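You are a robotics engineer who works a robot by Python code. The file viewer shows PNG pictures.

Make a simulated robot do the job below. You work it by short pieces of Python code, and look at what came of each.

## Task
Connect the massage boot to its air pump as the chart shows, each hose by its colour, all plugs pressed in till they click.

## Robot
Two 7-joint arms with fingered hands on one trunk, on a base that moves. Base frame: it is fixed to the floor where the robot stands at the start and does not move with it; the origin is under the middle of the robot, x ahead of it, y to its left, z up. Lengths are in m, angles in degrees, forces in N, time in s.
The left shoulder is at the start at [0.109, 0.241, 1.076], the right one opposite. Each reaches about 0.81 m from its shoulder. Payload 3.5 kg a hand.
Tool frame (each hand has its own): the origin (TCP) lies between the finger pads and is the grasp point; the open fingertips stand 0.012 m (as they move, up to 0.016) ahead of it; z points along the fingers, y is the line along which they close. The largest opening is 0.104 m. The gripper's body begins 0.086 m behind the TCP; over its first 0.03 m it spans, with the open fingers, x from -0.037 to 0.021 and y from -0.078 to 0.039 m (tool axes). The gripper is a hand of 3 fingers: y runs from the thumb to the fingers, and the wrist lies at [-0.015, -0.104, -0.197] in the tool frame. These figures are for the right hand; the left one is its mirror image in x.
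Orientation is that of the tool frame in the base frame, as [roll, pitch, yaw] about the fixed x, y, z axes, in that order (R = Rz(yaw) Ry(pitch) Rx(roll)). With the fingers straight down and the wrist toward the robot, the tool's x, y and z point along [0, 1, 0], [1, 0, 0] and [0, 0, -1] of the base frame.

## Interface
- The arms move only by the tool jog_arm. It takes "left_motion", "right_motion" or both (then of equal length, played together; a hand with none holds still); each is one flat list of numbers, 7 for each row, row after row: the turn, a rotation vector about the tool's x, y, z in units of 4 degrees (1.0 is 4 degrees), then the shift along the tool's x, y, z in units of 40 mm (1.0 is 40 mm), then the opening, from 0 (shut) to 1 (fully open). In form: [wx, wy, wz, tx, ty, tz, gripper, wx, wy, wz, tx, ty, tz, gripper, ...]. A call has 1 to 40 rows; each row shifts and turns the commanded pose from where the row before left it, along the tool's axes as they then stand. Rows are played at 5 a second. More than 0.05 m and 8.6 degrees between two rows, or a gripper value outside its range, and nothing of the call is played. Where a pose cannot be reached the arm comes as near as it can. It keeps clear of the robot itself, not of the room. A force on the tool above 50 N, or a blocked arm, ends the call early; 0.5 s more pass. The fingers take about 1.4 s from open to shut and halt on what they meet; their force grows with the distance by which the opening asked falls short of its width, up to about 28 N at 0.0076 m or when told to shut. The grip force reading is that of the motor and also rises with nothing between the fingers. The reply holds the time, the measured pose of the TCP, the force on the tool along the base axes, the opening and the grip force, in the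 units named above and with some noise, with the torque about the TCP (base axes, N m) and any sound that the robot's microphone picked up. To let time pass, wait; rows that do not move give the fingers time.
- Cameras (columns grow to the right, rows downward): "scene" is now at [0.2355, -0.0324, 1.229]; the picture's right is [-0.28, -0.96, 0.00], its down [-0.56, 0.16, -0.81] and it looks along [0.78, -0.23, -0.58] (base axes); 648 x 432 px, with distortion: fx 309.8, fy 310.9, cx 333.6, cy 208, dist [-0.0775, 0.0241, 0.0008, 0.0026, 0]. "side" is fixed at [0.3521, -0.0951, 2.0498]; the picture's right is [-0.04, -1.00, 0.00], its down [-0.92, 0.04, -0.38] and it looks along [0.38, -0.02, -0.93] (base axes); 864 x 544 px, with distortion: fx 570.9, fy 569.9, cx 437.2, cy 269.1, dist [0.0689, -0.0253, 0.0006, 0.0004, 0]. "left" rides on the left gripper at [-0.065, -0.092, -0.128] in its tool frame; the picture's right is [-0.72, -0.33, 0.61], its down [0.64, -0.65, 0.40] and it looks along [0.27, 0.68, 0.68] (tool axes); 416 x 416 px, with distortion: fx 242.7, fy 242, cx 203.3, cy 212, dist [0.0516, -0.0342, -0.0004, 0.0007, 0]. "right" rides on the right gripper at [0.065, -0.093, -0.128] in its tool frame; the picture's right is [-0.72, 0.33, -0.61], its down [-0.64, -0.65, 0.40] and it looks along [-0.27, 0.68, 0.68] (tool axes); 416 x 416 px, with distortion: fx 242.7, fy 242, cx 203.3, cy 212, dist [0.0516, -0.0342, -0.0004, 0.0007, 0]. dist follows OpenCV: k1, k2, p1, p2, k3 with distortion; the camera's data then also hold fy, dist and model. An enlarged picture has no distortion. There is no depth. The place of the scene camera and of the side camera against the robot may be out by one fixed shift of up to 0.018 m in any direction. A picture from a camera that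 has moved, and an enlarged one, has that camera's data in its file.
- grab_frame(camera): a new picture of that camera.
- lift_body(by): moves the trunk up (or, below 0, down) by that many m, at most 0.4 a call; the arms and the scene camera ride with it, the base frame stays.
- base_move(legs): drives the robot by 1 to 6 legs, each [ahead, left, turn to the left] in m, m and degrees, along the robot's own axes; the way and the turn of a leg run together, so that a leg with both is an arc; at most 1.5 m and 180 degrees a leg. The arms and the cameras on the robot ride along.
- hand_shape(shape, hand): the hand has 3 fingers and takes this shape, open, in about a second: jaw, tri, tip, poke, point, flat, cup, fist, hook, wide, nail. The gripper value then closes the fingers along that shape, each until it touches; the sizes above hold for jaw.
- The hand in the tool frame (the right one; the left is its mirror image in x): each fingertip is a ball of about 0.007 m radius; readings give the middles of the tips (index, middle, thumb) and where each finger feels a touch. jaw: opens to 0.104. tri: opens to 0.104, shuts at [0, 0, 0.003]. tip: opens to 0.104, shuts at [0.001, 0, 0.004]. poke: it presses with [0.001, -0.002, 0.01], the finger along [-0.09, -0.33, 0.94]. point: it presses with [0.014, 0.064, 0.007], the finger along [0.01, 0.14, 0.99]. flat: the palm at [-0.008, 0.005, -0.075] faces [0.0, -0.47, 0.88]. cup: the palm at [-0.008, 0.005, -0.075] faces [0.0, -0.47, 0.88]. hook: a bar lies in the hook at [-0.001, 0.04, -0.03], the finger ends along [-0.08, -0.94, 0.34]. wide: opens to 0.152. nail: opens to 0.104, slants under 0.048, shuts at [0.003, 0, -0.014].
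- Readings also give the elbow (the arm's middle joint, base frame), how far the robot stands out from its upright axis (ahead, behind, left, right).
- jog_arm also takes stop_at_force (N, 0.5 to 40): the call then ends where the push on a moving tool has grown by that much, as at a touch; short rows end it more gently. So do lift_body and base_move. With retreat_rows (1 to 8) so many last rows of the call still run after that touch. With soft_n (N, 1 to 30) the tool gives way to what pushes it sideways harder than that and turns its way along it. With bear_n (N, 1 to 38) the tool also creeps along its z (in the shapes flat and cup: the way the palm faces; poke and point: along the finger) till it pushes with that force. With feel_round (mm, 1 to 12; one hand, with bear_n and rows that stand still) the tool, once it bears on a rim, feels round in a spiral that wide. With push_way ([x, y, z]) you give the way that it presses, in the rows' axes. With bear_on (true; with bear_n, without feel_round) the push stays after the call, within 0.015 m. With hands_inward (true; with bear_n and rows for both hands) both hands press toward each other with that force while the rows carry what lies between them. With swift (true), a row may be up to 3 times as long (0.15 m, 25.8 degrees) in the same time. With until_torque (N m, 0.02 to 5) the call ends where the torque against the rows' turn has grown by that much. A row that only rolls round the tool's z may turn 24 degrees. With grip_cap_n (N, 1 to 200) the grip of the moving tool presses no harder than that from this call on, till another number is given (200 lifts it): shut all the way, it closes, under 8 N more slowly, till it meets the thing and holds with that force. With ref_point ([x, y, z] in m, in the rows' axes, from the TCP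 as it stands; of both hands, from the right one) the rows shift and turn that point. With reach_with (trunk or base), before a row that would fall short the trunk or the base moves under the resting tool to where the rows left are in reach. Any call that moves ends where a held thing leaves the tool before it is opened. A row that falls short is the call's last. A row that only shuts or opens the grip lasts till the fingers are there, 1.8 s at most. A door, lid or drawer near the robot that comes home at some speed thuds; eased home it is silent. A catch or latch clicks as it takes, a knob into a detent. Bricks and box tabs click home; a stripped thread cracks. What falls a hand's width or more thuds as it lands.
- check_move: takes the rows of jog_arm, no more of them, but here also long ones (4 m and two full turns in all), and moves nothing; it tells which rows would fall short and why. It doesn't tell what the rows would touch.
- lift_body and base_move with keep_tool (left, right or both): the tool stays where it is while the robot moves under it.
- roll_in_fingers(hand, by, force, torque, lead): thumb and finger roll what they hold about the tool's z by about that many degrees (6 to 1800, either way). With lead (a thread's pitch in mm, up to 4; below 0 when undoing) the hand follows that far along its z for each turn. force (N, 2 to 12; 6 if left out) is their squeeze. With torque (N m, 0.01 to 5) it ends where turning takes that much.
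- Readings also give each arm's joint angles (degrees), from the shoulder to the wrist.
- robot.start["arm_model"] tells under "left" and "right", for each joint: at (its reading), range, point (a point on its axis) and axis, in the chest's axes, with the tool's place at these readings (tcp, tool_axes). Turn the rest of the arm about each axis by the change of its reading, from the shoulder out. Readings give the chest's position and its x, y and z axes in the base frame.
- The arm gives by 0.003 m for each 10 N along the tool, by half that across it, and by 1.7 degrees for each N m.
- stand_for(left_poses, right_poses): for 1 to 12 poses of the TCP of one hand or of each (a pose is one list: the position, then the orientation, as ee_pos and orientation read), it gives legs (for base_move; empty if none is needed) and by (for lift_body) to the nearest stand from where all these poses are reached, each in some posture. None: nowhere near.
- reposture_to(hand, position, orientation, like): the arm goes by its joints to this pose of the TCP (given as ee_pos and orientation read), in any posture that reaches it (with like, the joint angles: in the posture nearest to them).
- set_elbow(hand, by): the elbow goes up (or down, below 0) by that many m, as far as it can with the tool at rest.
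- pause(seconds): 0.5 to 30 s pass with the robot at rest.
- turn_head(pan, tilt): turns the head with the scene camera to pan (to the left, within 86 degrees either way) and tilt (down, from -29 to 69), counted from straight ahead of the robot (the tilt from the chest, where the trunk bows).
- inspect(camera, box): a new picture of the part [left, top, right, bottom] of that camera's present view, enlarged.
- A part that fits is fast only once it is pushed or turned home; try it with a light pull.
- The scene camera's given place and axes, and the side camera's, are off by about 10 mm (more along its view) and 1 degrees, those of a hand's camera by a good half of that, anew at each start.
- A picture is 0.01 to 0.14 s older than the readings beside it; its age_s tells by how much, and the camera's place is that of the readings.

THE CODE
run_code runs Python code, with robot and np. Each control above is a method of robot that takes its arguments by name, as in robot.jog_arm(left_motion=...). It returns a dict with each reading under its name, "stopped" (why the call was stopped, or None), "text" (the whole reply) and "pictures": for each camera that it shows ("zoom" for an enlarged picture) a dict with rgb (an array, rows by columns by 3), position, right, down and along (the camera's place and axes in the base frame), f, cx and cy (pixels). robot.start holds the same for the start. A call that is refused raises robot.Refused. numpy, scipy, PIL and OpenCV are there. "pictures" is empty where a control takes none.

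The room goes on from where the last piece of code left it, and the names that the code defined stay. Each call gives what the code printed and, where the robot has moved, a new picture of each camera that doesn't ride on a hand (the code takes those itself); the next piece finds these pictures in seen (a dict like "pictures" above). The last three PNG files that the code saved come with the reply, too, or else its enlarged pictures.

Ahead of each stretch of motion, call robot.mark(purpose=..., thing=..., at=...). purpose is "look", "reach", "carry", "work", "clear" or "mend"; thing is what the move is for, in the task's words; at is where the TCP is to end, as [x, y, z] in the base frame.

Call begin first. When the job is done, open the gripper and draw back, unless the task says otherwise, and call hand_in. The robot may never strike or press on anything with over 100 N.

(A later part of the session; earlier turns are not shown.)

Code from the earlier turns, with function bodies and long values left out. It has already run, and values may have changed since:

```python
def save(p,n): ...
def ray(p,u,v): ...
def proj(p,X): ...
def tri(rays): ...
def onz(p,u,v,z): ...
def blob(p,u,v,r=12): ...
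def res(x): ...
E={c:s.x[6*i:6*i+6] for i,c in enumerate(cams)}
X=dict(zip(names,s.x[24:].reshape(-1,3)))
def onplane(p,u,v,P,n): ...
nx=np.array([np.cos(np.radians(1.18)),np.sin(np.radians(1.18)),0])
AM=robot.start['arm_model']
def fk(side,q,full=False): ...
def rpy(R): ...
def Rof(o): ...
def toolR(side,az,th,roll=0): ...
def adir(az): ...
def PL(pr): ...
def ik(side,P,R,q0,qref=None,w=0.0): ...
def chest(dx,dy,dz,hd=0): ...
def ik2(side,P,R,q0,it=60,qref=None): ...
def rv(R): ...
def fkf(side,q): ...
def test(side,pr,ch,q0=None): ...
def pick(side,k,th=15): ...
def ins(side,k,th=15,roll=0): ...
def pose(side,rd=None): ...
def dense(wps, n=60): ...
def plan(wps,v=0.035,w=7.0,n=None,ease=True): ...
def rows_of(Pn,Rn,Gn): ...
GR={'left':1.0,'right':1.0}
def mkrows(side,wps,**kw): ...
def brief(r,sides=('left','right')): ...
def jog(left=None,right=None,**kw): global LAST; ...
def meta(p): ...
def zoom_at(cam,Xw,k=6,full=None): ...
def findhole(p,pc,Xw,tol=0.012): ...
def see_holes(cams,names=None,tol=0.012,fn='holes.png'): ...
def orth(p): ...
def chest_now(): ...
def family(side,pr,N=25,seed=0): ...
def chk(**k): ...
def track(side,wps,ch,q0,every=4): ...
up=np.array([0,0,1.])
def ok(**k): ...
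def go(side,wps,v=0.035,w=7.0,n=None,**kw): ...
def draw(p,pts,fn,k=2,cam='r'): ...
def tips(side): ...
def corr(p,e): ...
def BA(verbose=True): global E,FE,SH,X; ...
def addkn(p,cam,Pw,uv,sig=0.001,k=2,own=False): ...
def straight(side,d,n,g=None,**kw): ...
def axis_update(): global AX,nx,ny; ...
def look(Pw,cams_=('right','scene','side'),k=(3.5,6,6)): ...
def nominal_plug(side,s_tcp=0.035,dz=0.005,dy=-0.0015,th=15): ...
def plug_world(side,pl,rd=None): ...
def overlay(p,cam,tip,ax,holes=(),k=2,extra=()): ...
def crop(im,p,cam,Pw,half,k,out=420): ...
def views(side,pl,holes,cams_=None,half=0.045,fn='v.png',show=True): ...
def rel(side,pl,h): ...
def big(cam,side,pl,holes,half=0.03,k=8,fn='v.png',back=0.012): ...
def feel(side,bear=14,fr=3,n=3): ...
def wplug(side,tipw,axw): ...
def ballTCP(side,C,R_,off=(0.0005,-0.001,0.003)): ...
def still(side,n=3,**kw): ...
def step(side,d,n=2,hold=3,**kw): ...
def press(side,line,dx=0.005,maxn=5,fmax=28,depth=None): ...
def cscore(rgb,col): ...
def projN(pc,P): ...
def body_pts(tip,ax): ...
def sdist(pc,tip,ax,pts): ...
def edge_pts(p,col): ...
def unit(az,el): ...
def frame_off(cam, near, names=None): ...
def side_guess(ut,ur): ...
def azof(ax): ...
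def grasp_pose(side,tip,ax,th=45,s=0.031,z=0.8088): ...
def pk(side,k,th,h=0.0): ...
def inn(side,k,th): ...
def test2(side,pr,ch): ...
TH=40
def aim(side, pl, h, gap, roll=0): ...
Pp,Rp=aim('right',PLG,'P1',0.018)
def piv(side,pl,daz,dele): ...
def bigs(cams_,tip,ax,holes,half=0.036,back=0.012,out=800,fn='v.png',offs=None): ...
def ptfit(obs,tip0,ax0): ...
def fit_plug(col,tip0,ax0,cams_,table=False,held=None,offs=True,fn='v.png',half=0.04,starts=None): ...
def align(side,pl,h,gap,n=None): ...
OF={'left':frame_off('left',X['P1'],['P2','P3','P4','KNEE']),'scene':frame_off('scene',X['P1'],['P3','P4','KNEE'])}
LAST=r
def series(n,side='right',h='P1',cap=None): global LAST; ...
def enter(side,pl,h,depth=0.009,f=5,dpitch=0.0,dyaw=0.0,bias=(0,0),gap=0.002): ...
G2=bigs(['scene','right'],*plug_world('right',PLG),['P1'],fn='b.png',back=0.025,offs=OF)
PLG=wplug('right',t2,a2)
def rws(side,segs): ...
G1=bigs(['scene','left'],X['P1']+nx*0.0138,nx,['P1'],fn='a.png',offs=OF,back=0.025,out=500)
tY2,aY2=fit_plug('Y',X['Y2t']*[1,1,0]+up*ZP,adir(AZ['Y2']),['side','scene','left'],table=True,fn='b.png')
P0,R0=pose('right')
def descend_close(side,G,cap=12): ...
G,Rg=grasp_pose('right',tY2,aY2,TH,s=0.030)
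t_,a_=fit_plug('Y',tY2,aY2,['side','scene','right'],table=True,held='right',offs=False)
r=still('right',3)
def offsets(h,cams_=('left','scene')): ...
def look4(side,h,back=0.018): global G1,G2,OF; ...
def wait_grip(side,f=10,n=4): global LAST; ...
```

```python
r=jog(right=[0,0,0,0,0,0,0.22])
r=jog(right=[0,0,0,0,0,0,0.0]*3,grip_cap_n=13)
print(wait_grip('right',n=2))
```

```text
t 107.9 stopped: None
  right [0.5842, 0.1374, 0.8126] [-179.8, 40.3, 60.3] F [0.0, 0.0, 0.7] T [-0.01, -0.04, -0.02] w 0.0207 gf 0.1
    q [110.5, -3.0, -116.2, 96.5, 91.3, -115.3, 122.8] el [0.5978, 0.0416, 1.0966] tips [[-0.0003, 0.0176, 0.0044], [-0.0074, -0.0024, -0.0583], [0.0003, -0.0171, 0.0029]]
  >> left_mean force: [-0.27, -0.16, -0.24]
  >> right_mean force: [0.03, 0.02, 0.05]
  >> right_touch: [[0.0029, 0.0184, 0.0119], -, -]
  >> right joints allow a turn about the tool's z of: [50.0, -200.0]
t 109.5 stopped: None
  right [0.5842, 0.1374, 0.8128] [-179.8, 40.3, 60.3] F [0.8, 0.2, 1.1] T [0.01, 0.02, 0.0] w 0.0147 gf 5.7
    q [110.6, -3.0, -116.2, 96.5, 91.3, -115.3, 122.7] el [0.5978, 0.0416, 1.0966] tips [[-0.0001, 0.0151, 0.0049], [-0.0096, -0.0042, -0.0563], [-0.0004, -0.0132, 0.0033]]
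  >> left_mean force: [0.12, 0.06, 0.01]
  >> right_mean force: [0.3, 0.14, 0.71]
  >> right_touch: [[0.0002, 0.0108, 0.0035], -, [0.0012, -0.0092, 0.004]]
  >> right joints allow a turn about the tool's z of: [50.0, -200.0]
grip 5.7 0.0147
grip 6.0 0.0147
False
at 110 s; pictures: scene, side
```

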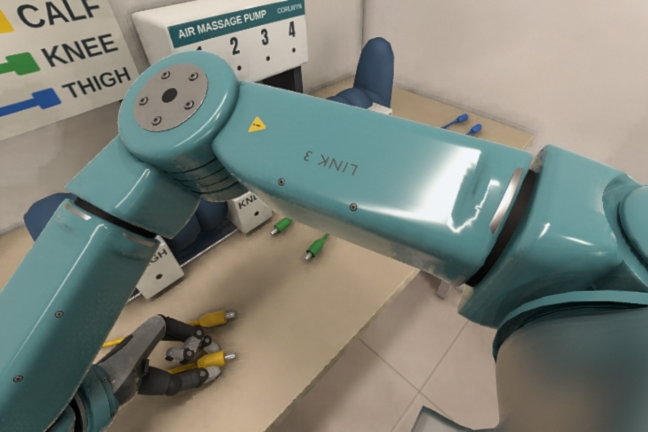

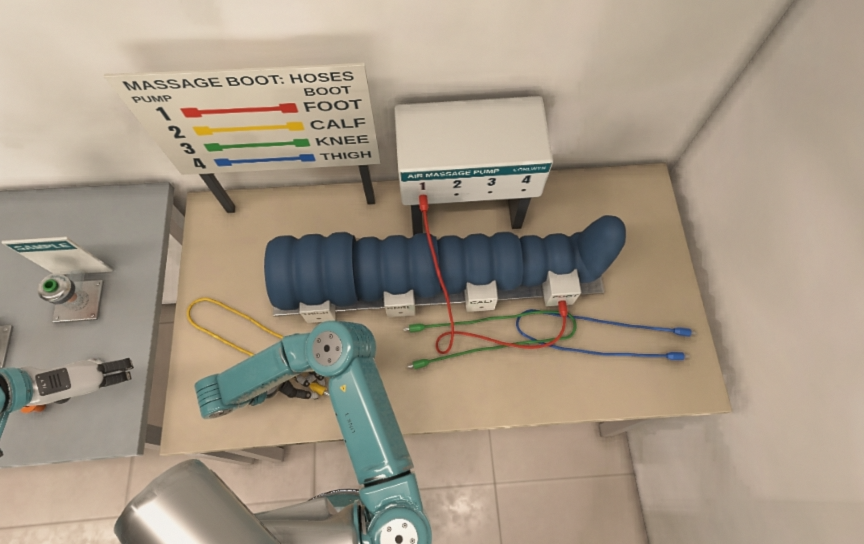

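```python
t_,a_=fit_plug('Y',tY2,aY2,['side','scene'],table=True,offs=False,fn=None)
PLG=wplug('right',t_,a_);print(PLG)
Pp,Rp=aim('right',PLG,'CALF',0.012)
robot.mark(purpose='carry',thing='yellow hose plug to CALF socket',at=list(Pp+nx*0.026))
r=step('right',np.array([-0.002,-0.004,0.012]),n=2,hold=2)
tt,aa=fit_plug('Y',*plug_world('right',PLG),['side','scene','left'],held='right',offs=False)
```

```text
side inliers 179 / 356 extra offset mm [-0.  0.]
  scene inliers 224 / 547 extra offset mm [-0.1 -0.1]
tip [0.5708 0.1092 0.8095] az -118.8 el 0.0 sd mm [0.1 0.2 4. ] deg [ 0.2 10. ]
(array([-0.0217,  0.0025,  0.0227]), array([-0.7626,  0.0181,  0.6466]))
t 111.3 stopped: None
  right [0.5814, 0.1321, 0.8225] [-179.8, 40.1, 60.2] F [-0.6, -0.5, -0.7] T [-0.01, -0.04, 0.0] w 0.0146 gf 6.0
    q [111.8, -1.9, -115.2, 98.4, 92.3, -116.1, 123.3] el [0.5972, 0.036, 1.1037] tips [[-0.0001, 0.0151, 0.0049], [-0.0095, -0.0028, -0.0588], [0.0003, -0.0143, 0.0031]]
  >> left_mean force: [0.26, -0.01, 0.16]
  >> right_mean force: [0.28, 0.05, -0.18]
  >> right_touch: [[0.0, 0.0097, 0.002], -, [0.0, -0.0078, 0.0039]]
  >> right joints allow a turn about the tool's z of: [50.0, -210.0]
  side inliers 180 / 362 extra offset mm [-0.   0.1]
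  scene inliers 156 / 519 extra offset mm [-0.5 -1.7]
  left inliers 46 / 189 extra offset mm [0.1 0.5]
tip [0.5702 0.107  0.8121] az -118.6 el -13.8 sd mm [0.2 0.2 0.6] deg [0.3 0.6]
at 111 s; pictures: scene, side, v.png
```

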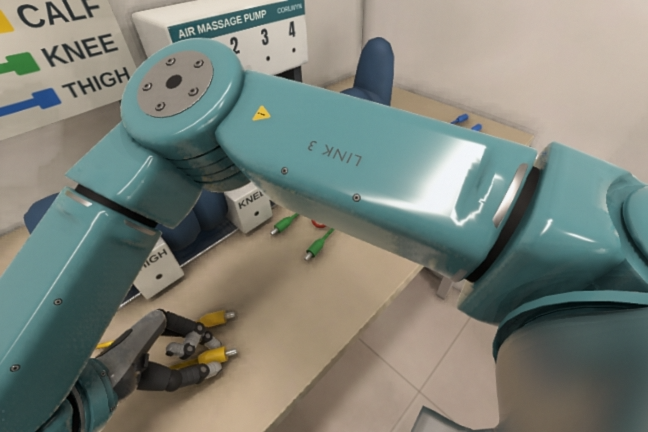

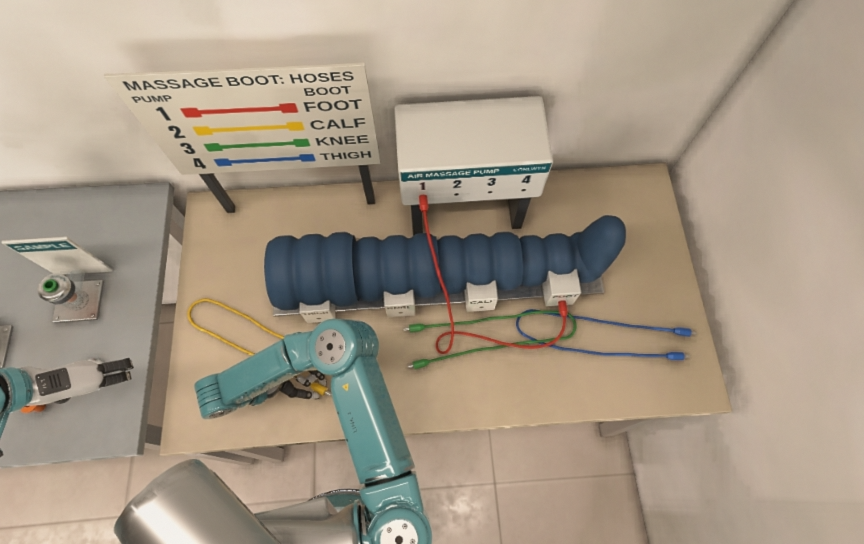

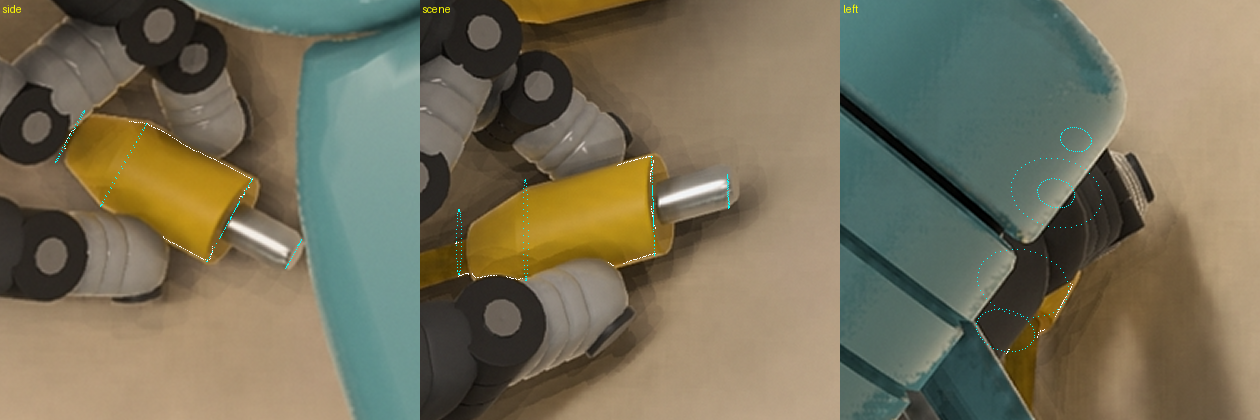

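```python
r=jog(right=[0,0,0,0,0,0,0.1]+[0,0,0,0,0,0,0.0]*3,grip_cap_n=14)
```

```text
t 112.3 stopped: None
  right [0.5813, 0.1322, 0.8223] [-179.9, 40.1, 60.2] F [1.3, 0.0, -0.5] T [0.01, -0.04, 0.02] w 0.0123 gf 6.0
    q [111.8, -1.9, -115.2, 98.4, 92.3, -116.2, 123.3] el [0.5956, 0.0361, 1.103] tips [[-0.0001, 0.0151, 0.0049], [-0.0095, -0.0028, -0.0588], [-0.0001, -0.0124, 0.0029]]
  >> left_mean force: [0.27, -0.03, 0.15]
  >> right_mean force: [-0.1, 0.43, 0.02]
  >> right_touch: [[-0.0002, 0.0105, 0.0039], -, [-0.0005, -0.007, 0.0034]]
  >> right joints allow a turn about the tool's z of: [50.0, -210.0]
at 112 s; pictures: scene, side
```

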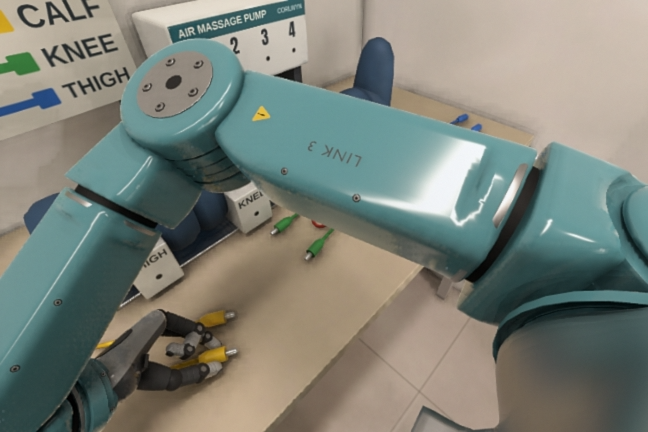

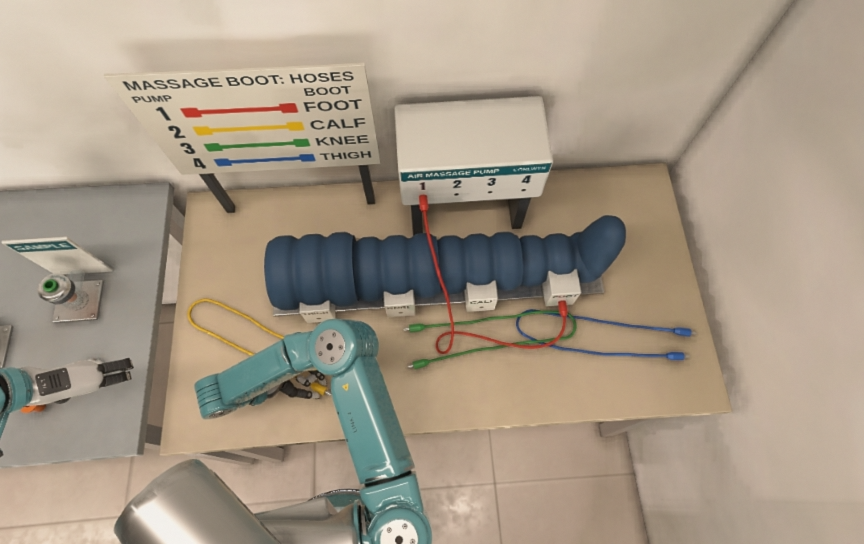

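```python
P0,R0=pose('right')
go('right',[(P0+up*0.025+[-0.008,-0.025,0],R0,0),(np.array([0.56,-0.03,0.875]),toolR('right',-85,TH),0),(np.array([0.58,-0.2,0.88]),toolR('right',-25,TH),0),(Pp-nx*0.045+up*0.012-ny*0.005,Rp,0),(Pp,Rp,0)],v=0.028,w=7)
d=rel('right',PLG,'CALF');look4('right','CALF')
```

```text
right hand would fall short: row 6, 7, 8, 9, 10, 11, 12, 13, 14, 15, 16, 17, 18, 19, 20, 21 (row 6: joint 4 at its end (1 is at the shoulder); short by 0.005 m and 1.0 degrees; another posture of the arm reaches the last pose; with reach_with the robot looks for a place from which the rows are in reach)
Traceback (most recent call last):
  File "code85", line 2, in <module>
    go('right',[(P0+up*0.025+[-0.008,-0.025,0],R0,0),(np.array([0.56,-0.03,0.875]),toolR('right',-85,TH),0),(np.array([0.58,-0.2,0.88]),toolR('right',-25,TH),0),(Pp-nx*0.045+up*0.012-ny*0.005,Rp,0),(Pp,Rp,0)],v=0.028,w=7)
    ~~^^^^^^^^^^^^^^^^^^^^^^^^^^^^^^^^^^^^^^^^^^^^^^^^^^^^^^^^^^^^^^^^^^^^^^^^^^^^^^^^^^^^^^^^^^^^^^^^^^^^^^^^^^^^^^^^^^^^^^^^^^^^^^^^^^^^^^^^^^^^^^^^^^^^^^^^^^^^^^^^^^^^^^^^^^^^^^^^^^^^^^^^^^^^^^^^^^^^^^^^^^^^^^^^^^^^^^^
  File "code22", line 7, in go
    if not ok(**{side+'_motion':rows}): raise RuntimeError('not in reach')
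                                        ^^^^^^^^^^^^^^^^^^^^^^^^^^^^^^^^^^
RuntimeError: not in reach
at 112 s; pictures: scene, side
```

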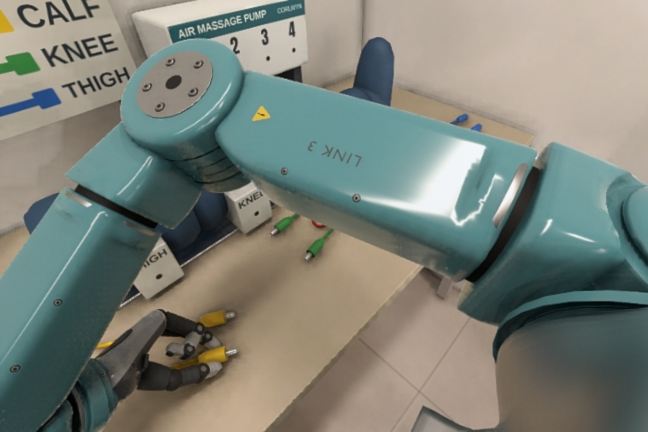

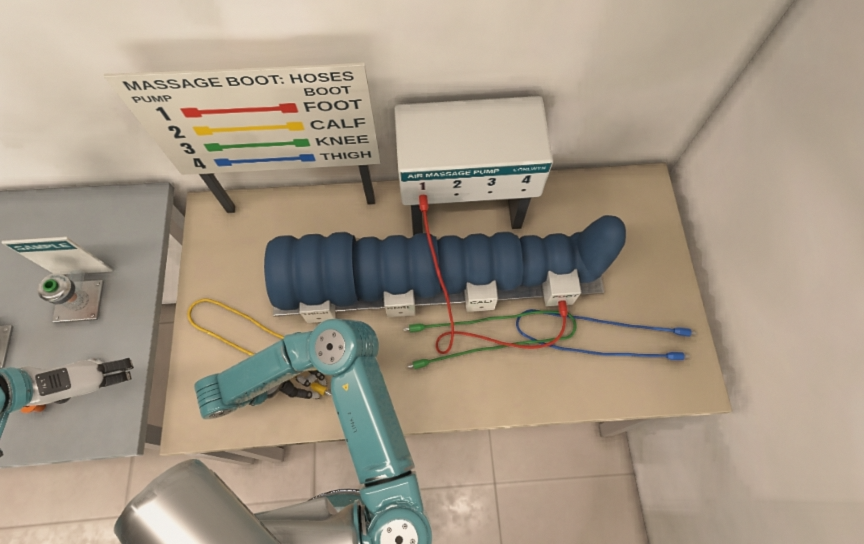

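```python
cands=[
[(P0+up*0.025+[-0.004,-0.03,0],R0,0),(np.array([0.575,-0.04,0.865]),toolR('right',-118,TH),0),(np.array([0.575,-0.19,0.875]),toolR('right',-105,TH),0),(np.array([0.61,-0.25,0.878]),toolR('right',-50,TH),0),(Pp-nx*0.04+up*0.012-ny*0.006,Rp,0),(Pp,Rp,0)],
[(P0+up*0.025+[0.004,-0.03,0],toolR('right',-112,TH),0),(np.array([0.61,-0.04,0.865]),toolR('right',-105,TH),0),(np.array([0.6,-0.19,0.885]),toolR('right',-95,TH),0),(np.array([0.62,-0.25,0.885]),toolR('right',-50,TH),0),(Pp-nx*0.04+up*0.012-ny*0.006,Rp,0),(Pp,Rp,0)],
[(P0+up*0.025+[0.02,-0.02,0],toolR('right',-105,TH),0),(np.array([0.65,0.0,0.88]),toolR('right',-90,TH),0),(np.array([0.63,-0.17,0.9]),toolR('right',-80,TH),0),(np.array([0.63,-0.24,0.89]),toolR('right',-40,TH),0),(Pp-nx*0.04+up*0.012-ny*0.006,Rp,0),(Pp,Rp,0)]]
for c_ in cands:
    rows=mkrows('right',c_,v=0.028,w=7);print(len(rows)//7,ok(right_motion=rows))
```

```text
right hand would fall short: row 11, 12, 13, 14, 15, 16, 17, 18, 19, 20, 21, 22, 23, 24, 25, 26, 27, 28, 29, 30 (row 11: joint 4 at its end (1 is at the shoulder); short by 0.025 m and 2.0 degrees; another posture of the arm reaches the last pose; with reach_with the robot looks for a place from which the rows are in reach)
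31 False
right hand would fall short: row 10, 11, 12, 13, 14, 15, 16, 17, 18, 19, 20, 21, 22, 23, 24, 25, 26, 27 (row 10: joint 4 at its end (1 is at the shoulder); short by 0.008 m and 1.0 degrees; another posture of the arm reaches the last pose; with reach_with the robot looks for a place from which the rows are in reach)
29 False
right hand would fall short: row 11, 12, 13, 14, 15, 16, 17, 18, 19, 20, 21, 22, 23, 24, 25 (row 11: joint 4 at its end (1 is at the shoulder); short by 0.014 m and 1.0 degrees; another posture of the arm reaches the last pose; with reach_with the robot looks for a place from which the rows are in reach)
28 False
at 112 s; pictures: scene, side
```

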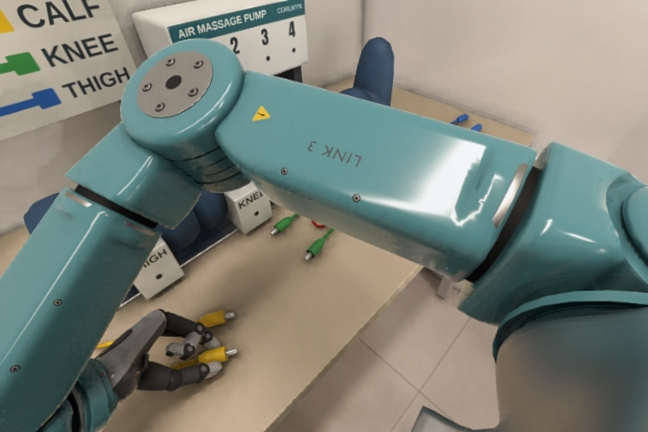

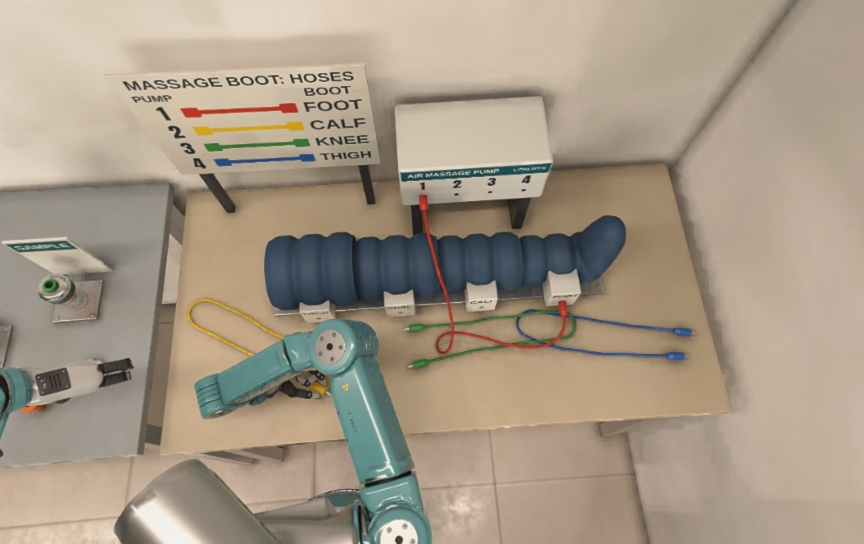

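```python
q=np.array(LAST['right_joint angles']);q[3]=144;pts=fkf('right',q)[2];DMIN=np.linalg.norm(pts[5]-pts[1]);q[3]=15;pts=fkf('right',q)[2];print(DMIN,np.linalg.norm(pts[5]-pts[1]))
def wdist(side,wps):
    c,Rc=chest_now();sh=Rc@np.array(AM[side]['point'][1])+c;P_,R_=pose(side)
    Pn,Rn,_=plan([(P_,R_,0)]+list(wps));w=np.array([-0.015 if side=='right' else 0.015,-0.104,-0.197])
    return np.array([np.linalg.norm(p+r@w-sh) for p,r in zip(Pn,Rn)]).round(3)
for c_ in cands: print(wdist('right',c_))
for roll in [-25,25]: print(roll,toolR('right',-90,40,roll)@np.array([-0.015,-0.104,-0.197]))
```

```text
0.23491513422403149 0.5826033241676596
[0.422 0.409 0.381 0.354 0.328 0.304 0.282 0.257 0.236 0.219 0.206 0.192 0.183 0.18  0.183 0.19  0.202 0.216 0.231 0.247 0.264 0.281 0.3   0.32
 0.341 0.363 0.384 0.397 0.403]
[0.422 0.405 0.371 0.346 0.323 0.302 0.281 0.258 0.237 0.22  0.207 0.198 0.192 0.193 0.2   0.211 0.224 0.239 0.253 0.269 0.286 0.304 0.323 0.343
 0.364 0.385 0.397 0.403]
[0.422 0.414 0.394 0.371 0.348 0.326 0.302 0.275 0.251 0.23  0.213 0.204 0.2   0.202 0.212 0.227 0.244 0.26  0.276 0.295 0.316 0.338 0.361 0.384
 0.397 0.403]
-25 [-0.0264  0.1151  0.1895]
25 [-0.1621  0.1151  0.1016]
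at 112 s; pictures: none, as the robot has not moved
```

```python
cands=[
[(P0+up*0.025+[0.004,-0.03,0],toolR('right',-114,TH,-4),0),(np.array([0.59,-0.03,0.86]),toolR('right',-100,TH,-20),0),(np.array([0.595,-0.17,0.875]),toolR('right',-80,TH,-28),0),(np.array([0.62,-0.235,0.878]),toolR('right',-40,TH,-20),0),(Pp-nx*0.035+up*0.012-ny*0.006,toolR('right',-5,TH,-4),0),(Pp,Rp,0)],
[(P0+up*0.025+[0.004,-0.03,0],toolR('right',-110,TH,0),0),(np.array([0.61,-0.03,0.86]),toolR('right',-90,TH,-15),0),(np.array([0.615,-0.16,0.885]),toolR('right',-65,TH,-28),0),(np.array([0.63,-0.23,0.88]),toolR('right',-30,TH,-18),0),(Pp-nx*0.035+up*0.012-ny*0.006,toolR('right',-5,TH,-4),0),(Pp,Rp,0)]]
for c_ in cands:
    rows=mkrows('right',c_,v=0.028,w=7);print(len(rows)//7,wdist('right',c_).min(),ok(right_motion=rows))
```

```text
right hand would fall short: row 15, 16 (row 15: joint 4 at its end (1 is at the shoulder); short by 0.013 m and 7.0 degrees; another posture of the arm reaches the last pose; with reach_with the robot looks for a place from which the rows are in reach)
26 0.231 False
24 0.232 True
at 112 s; pictures: scene, side
```

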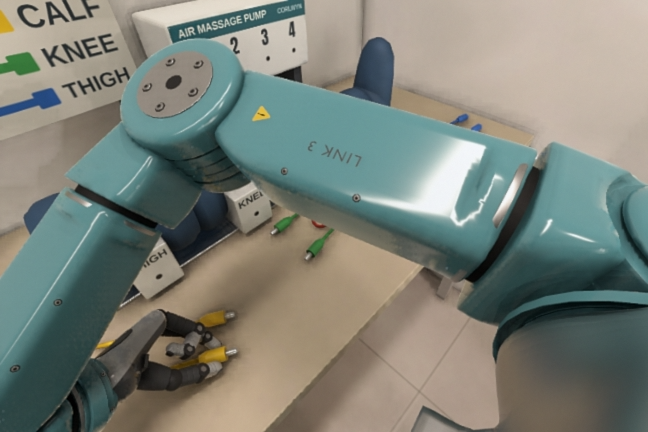

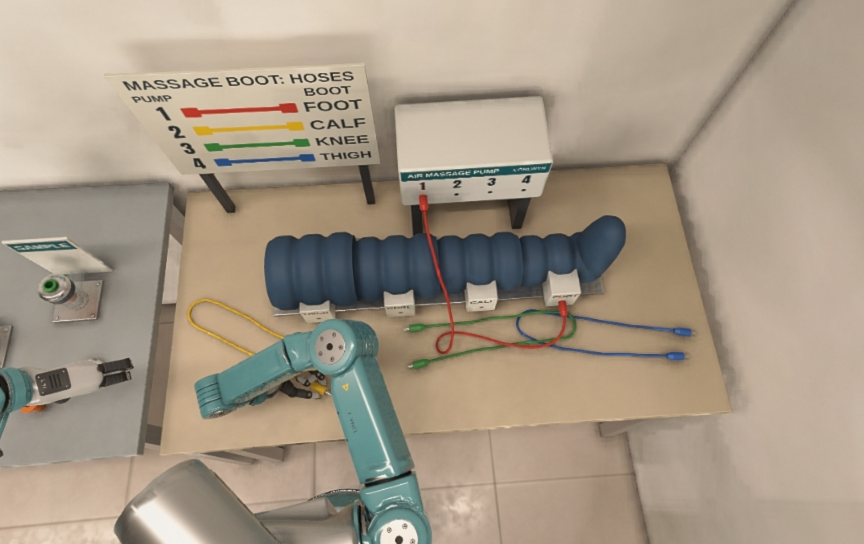

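```python
S1=corr(seen['side'],E['s']);C2=corr(seen['scene'],E['c'])
# red hose as seen by the scene camera when the arm was at socket 1
sp=np.array([(425,212),(428,235),(436,262),(444,290),(449,312),(452,335),(451,347),(445,353),(439,349),(439,340),(447,333),(465,334),(490,342)],float)
cp=np.array([(222,87),(250,107),(280,137),(305,163),(322,184),(333,205),(332,219),(322,226),(313,221),(315,208),(328,195),(350,186),(375,181)],float)
for a_,b_ in zip(sp,cp):
    o,d_=ray(S1,*a_);best=None
    for t in np.linspace(0,len(cp)-1,240):
        i=min(int(t),len(cp)-2);uv=cp[i]+(cp[i+1]-cp[i])*(t-i)
        if np.linalg.norm(uv-b_)>22: continue
        P_,e_=tri([(o,d_),ray(C2,*uv)])
        if best is None or e_[0]<best[1]: best=(P_,e_[0])
    print(best)
```

```text
(array([ 0.8976, -0.1154,  1.0028]), 0.0032)
(array([ 0.8487, -0.116 ,  0.9994]), 0.0005)
(array([ 0.8016, -0.1335,  0.9603]), 0.0039)
(array([ 0.753 , -0.1468,  0.9233]), 0.0028)
(array([ 0.7137, -0.1545,  0.8962]), 0.0014)
(array([ 0.6791, -0.1593,  0.8416]), 0.0002)
(array([ 0.6541, -0.1555,  0.8364]), 0.0)
(array([ 0.6416, -0.1418,  0.8356]), 0.0)
(array([ 0.6583, -0.1298,  0.8073]), 0.0002)
(array([ 0.6675, -0.1301,  0.8497]), 0.0)
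(array([ 0.6712, -0.1469,  0.8888]), 0.0001)
(array([ 0.6818, -0.1879,  0.8364]), 0.0003)
(array([ 0.6597, -0.2411,  0.8392]), 0.0005)
at 112 s; pictures: none, as the robot has not moved
```

```python
c_=[(P0+up*0.025+[0.004,-0.03,0],toolR('right',-110,TH,0),0),(np.array([0.61,-0.03,0.87]),toolR('right',-90,TH,-16),0),(np.array([0.618,-0.16,0.9]),toolR('right',-65,TH,-30),0),(np.array([0.633,-0.232,0.888]),toolR('right',-30,TH,-18),0),(Pp-nx*0.033+up*0.012-ny*0.006,toolR('right',-5,TH,-4),0),(Pp,Rp,0)]
go('right',c_,v=0.026,w=6.5)
d=rel('right',PLG,'CALF');look4('right','CALF')
```

```text
t 117.9 stopped: None
  right [0.6956, -0.2327, 0.8445] [-179.9, 40.0, -180.0] F [0.1, -0.2, 0.5] T [0.02, 0.0, 0.01] w 0.0131 gf 6.8
    q [147.2, 111.8, -131.9, 103.6, 115.6, -56.2, -108.9] el [0.3008, -0.3443, 1.0018] tips [[0.0002, 0.0161, 0.0035], [-0.0095, -0.0028, -0.0588], [-0.0001, -0.0124, 0.0029]]
  >> right_touch: [[-0.0003, 0.0104, 0.0046], -, [-0.0019, -0.0066, 0.0044]]
  >> right joints allow a turn about the tool's z of: [60.0, -150.0]
   err mm [-0.7 -1.5 -1.8] deg [-0.1  0.3 -0.2]
tip rel hole mm (in,left,up) [-12.7  -1.7  -2. ] yaw,pitch -0.2 -0.3
left frame offset mm [ 2.8 -2. ] n 6 spread [0.6 0.2]
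scene frame offset mm [0.2 0.1] n 6 spread [0.1 0. ]
at 120 s; pictures: scene, side, a.png, b.png
```

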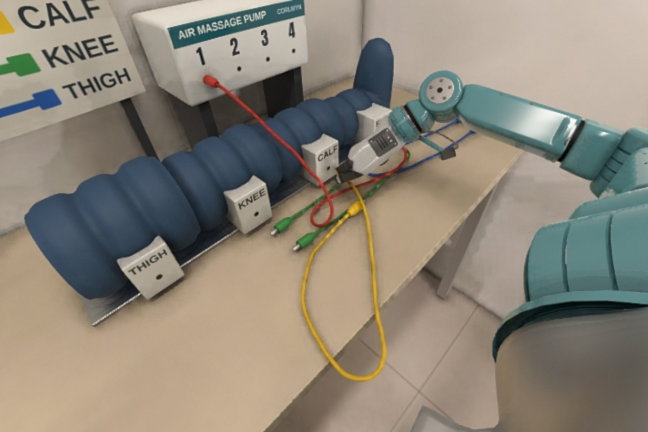

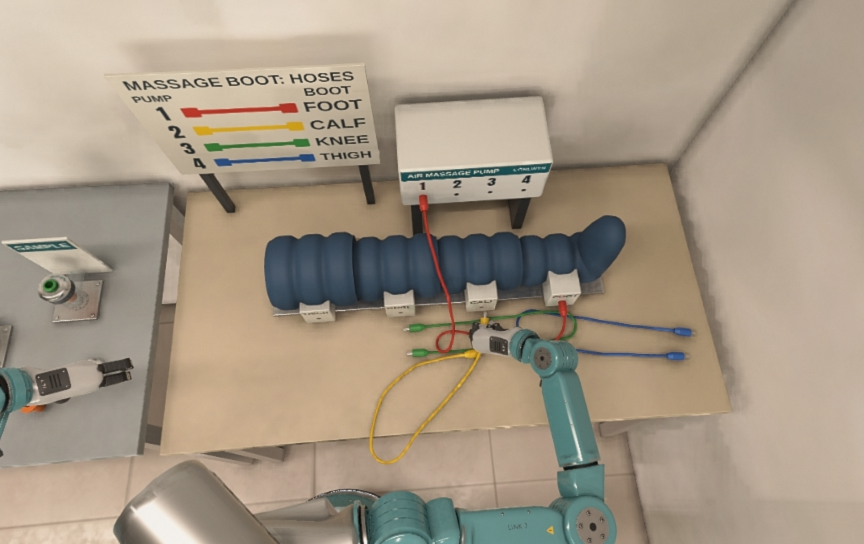

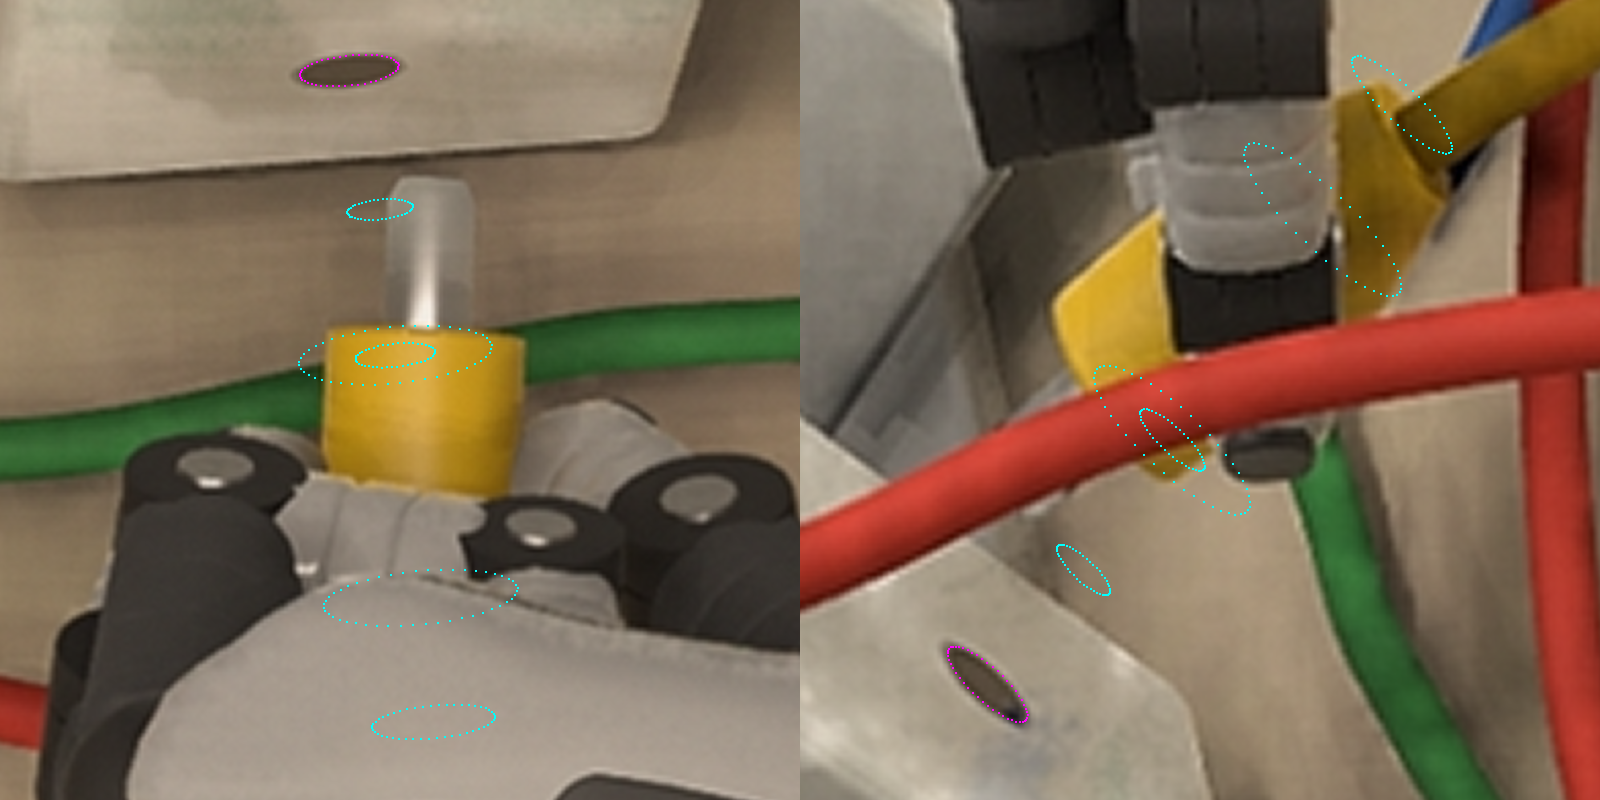

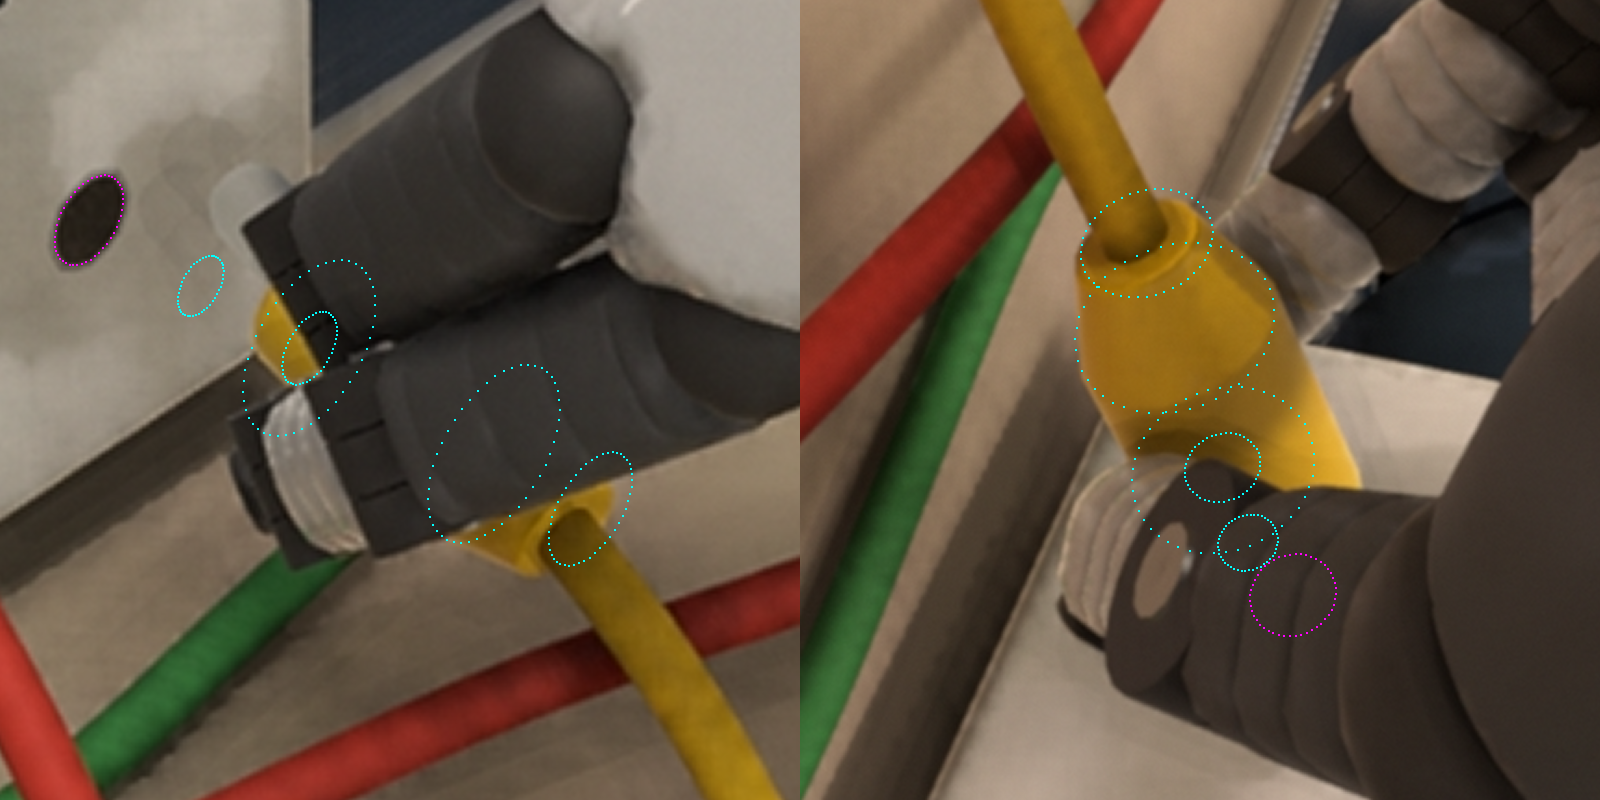

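```python
t2,a2=ptfit([(G2['scene'],.048,(568,530)),(G2['scene'],0,(248,203)),(G2['right'],.048,(1143,242)),(G1['left'],.048,(1410,135)),(G1['left'],.0138,(1112,388)),(G1['side'],0,(432,182)),(G1['side'],.0138,(426,335))],*plug_world('right',PLG))
PLG=wplug('right',t2,a2);d=rel('right',PLG,'CALF');print(PLG)
```

```text
res mm [ 0.2 -0.4 -1.1 -0.8 -0.2 -0.8  0.  -0.2  0.8  0.2  0.4  0.   0.4  0. ]
tip rel hole mm (in,left,up) [-13.   -6.1   6.2] yaw,pitch -7.3 11.1
(array([-0.0267, -0.002 ,  0.0163]), array([-0.8719, -0.1068,  0.4778]))
at 120 s; pictures: none, as the robot has not moved
```

```python
robot.mark(purpose='work',thing='press yellow plug into CALF socket',at=list(aim('right',PLG,'CALF',-0.0138)[0]))
align('right',PLG,'CALF',0.004)
d=rel('right',PLG,'CALF');look4('right','CALF')
```

```text
t 121.6 stopped: None
  right [0.7059, -0.2283, 0.8452] [179.2, 29.2, -173.1] F [-0.3, 0.2, 0.3] T [-0.01, -0.04, -0.05] w 0.0138 gf 5.8
    q [138.4, 96.3, -130.5, 91.3, 130.1, -63.0, -114.3] el [0.3588, -0.3446, 1.0568] tips [[0.0011, 0.0153, 0.0039], [-0.0095, -0.0028, -0.0588], [-0.0001, -0.0124, 0.0029]]
  >> right_touch: [[0.0017, 0.0101, 0.0049], -, [-0.0015, -0.008, 0.0028]]
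  >> right joints allow a turn about the tool's z of: [70.0, -120.0]
   err mm [1.7 2.2 0.7] deg [ 0.4 -0.4 -0.1]
tip rel hole mm (in,left,up) [-2.2  2.1  1. ] yaw,pitch -0.1 0.4
left frame offset mm [ 2.6 -2.1] n 6 spread [0.6 0.2]
scene frame offset mm [0.2 0.1] n 5 spread [0.1 0. ]
at 124 s; pictures: scene, side, a.png, b.png
```

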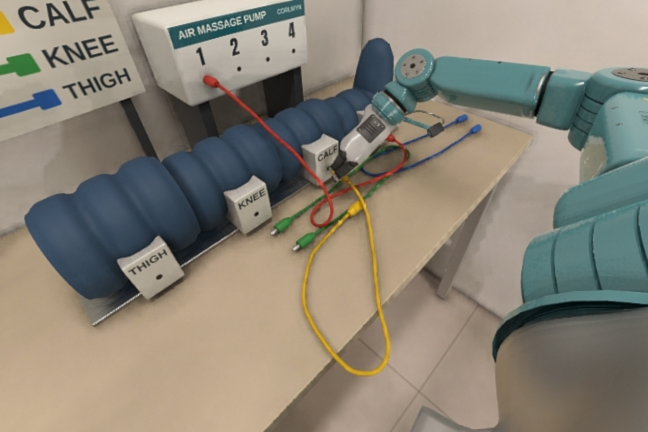

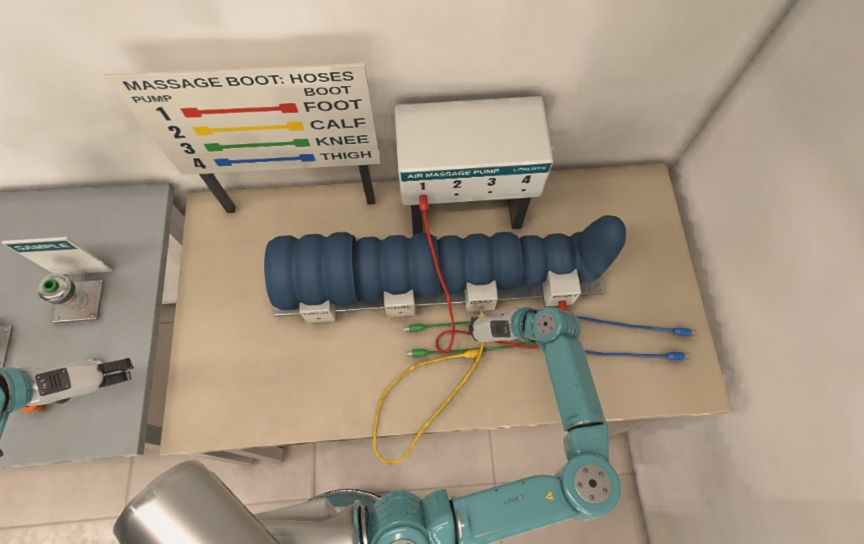

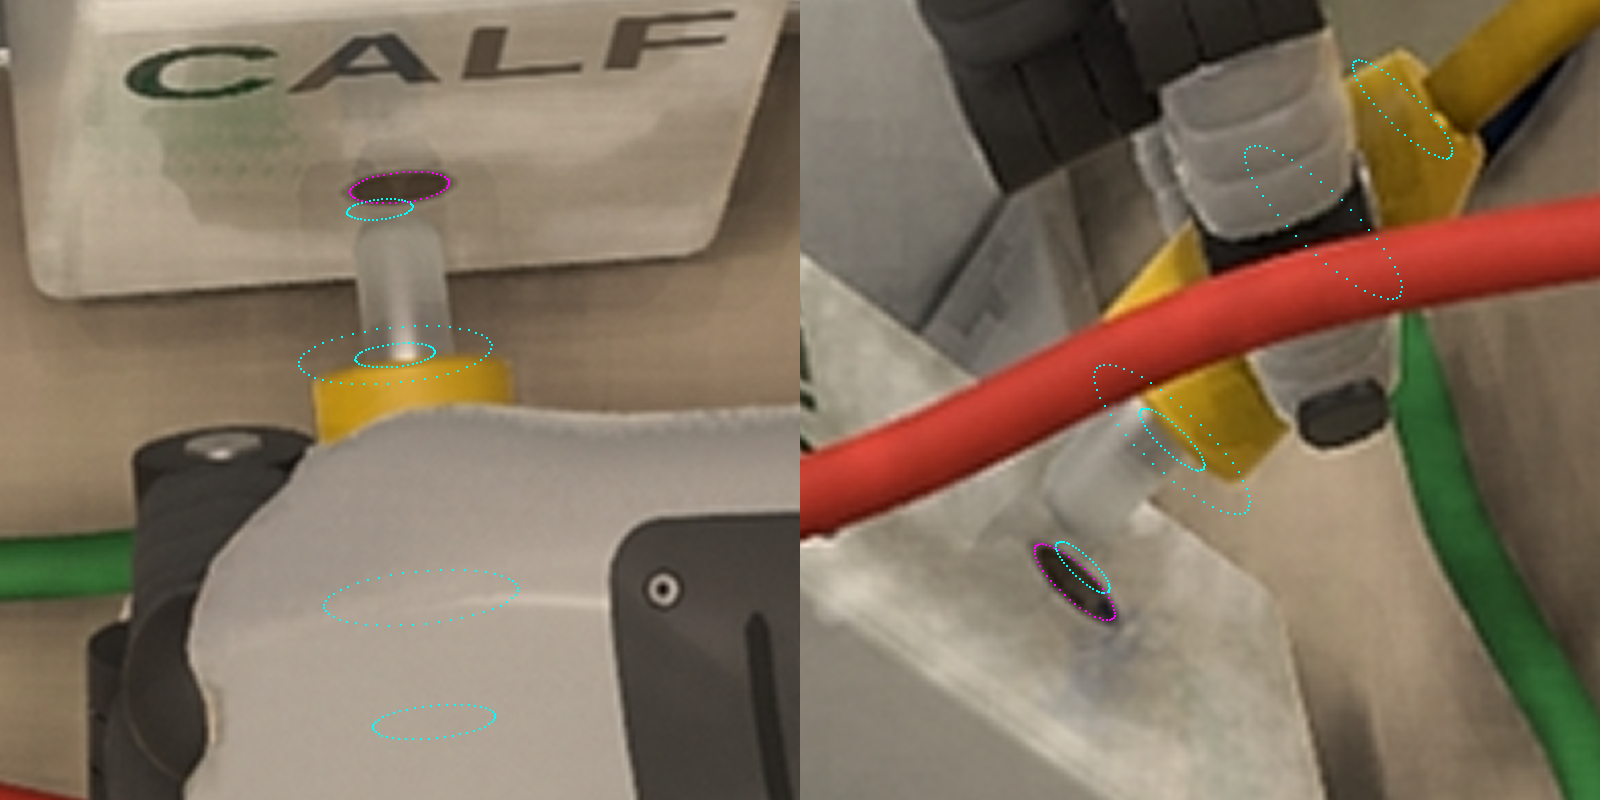

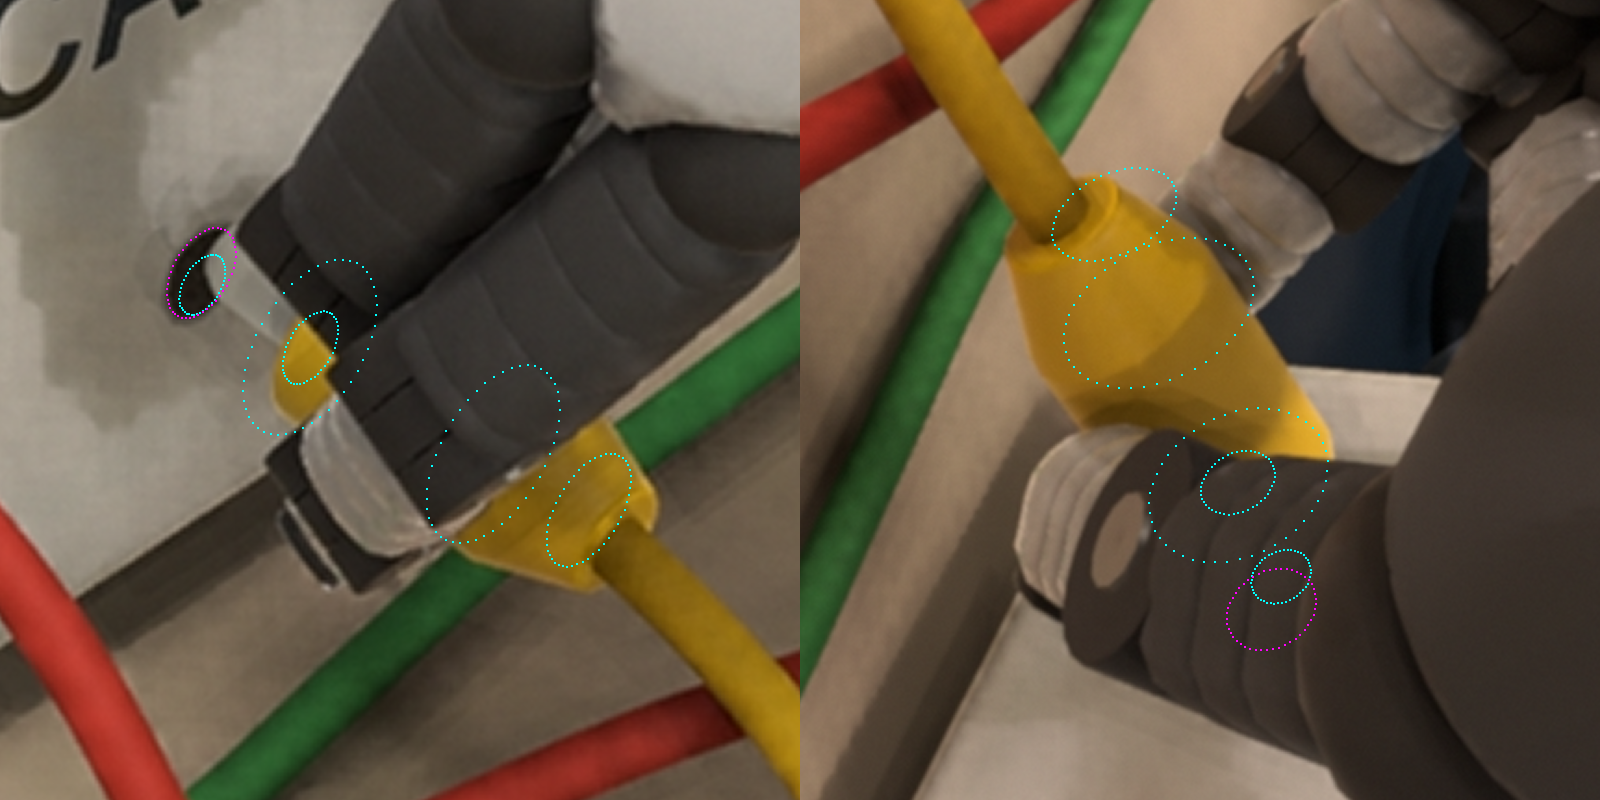

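```python
t2,a2=ptfit([(G2['scene'],.048,(620,540)),(G2['scene'],0,(226,266)),(G2['right'],.048,(1062,225)),(G1['left'],.048,(1440,100)),(G1['left'],.0138,(1163,415)),(G1['left'],0,(1072,513)),(G1['side'],0,(399,227)),(G1['side'],.0138,(413,368))],*plug_world('right',PLG))
PLG=wplug('right',t2,a2);d=rel('right',PLG,'CALF');print(PLG)
G1=bigs(['side','left'],*plug_world('right',PLG),['CALF'],fn='a.png',offs=OF,back=0.018)
```

```text
res mm [ 0.1 -0.4  0.  -0.4 -0.2 -0.5  0.1  0.3  0.9 -0.9 -0.4  0.9 -0.2 -0.6  0.2  0.3]
tip rel hole mm (in,left,up) [-4.4  1.   4. ] yaw,pitch 1.7 8.1
(array([-0.0263, -0.0028,  0.0126]), array([-0.9313, -0.074 ,  0.3568]))
at 126 s; pictures: a.png
```

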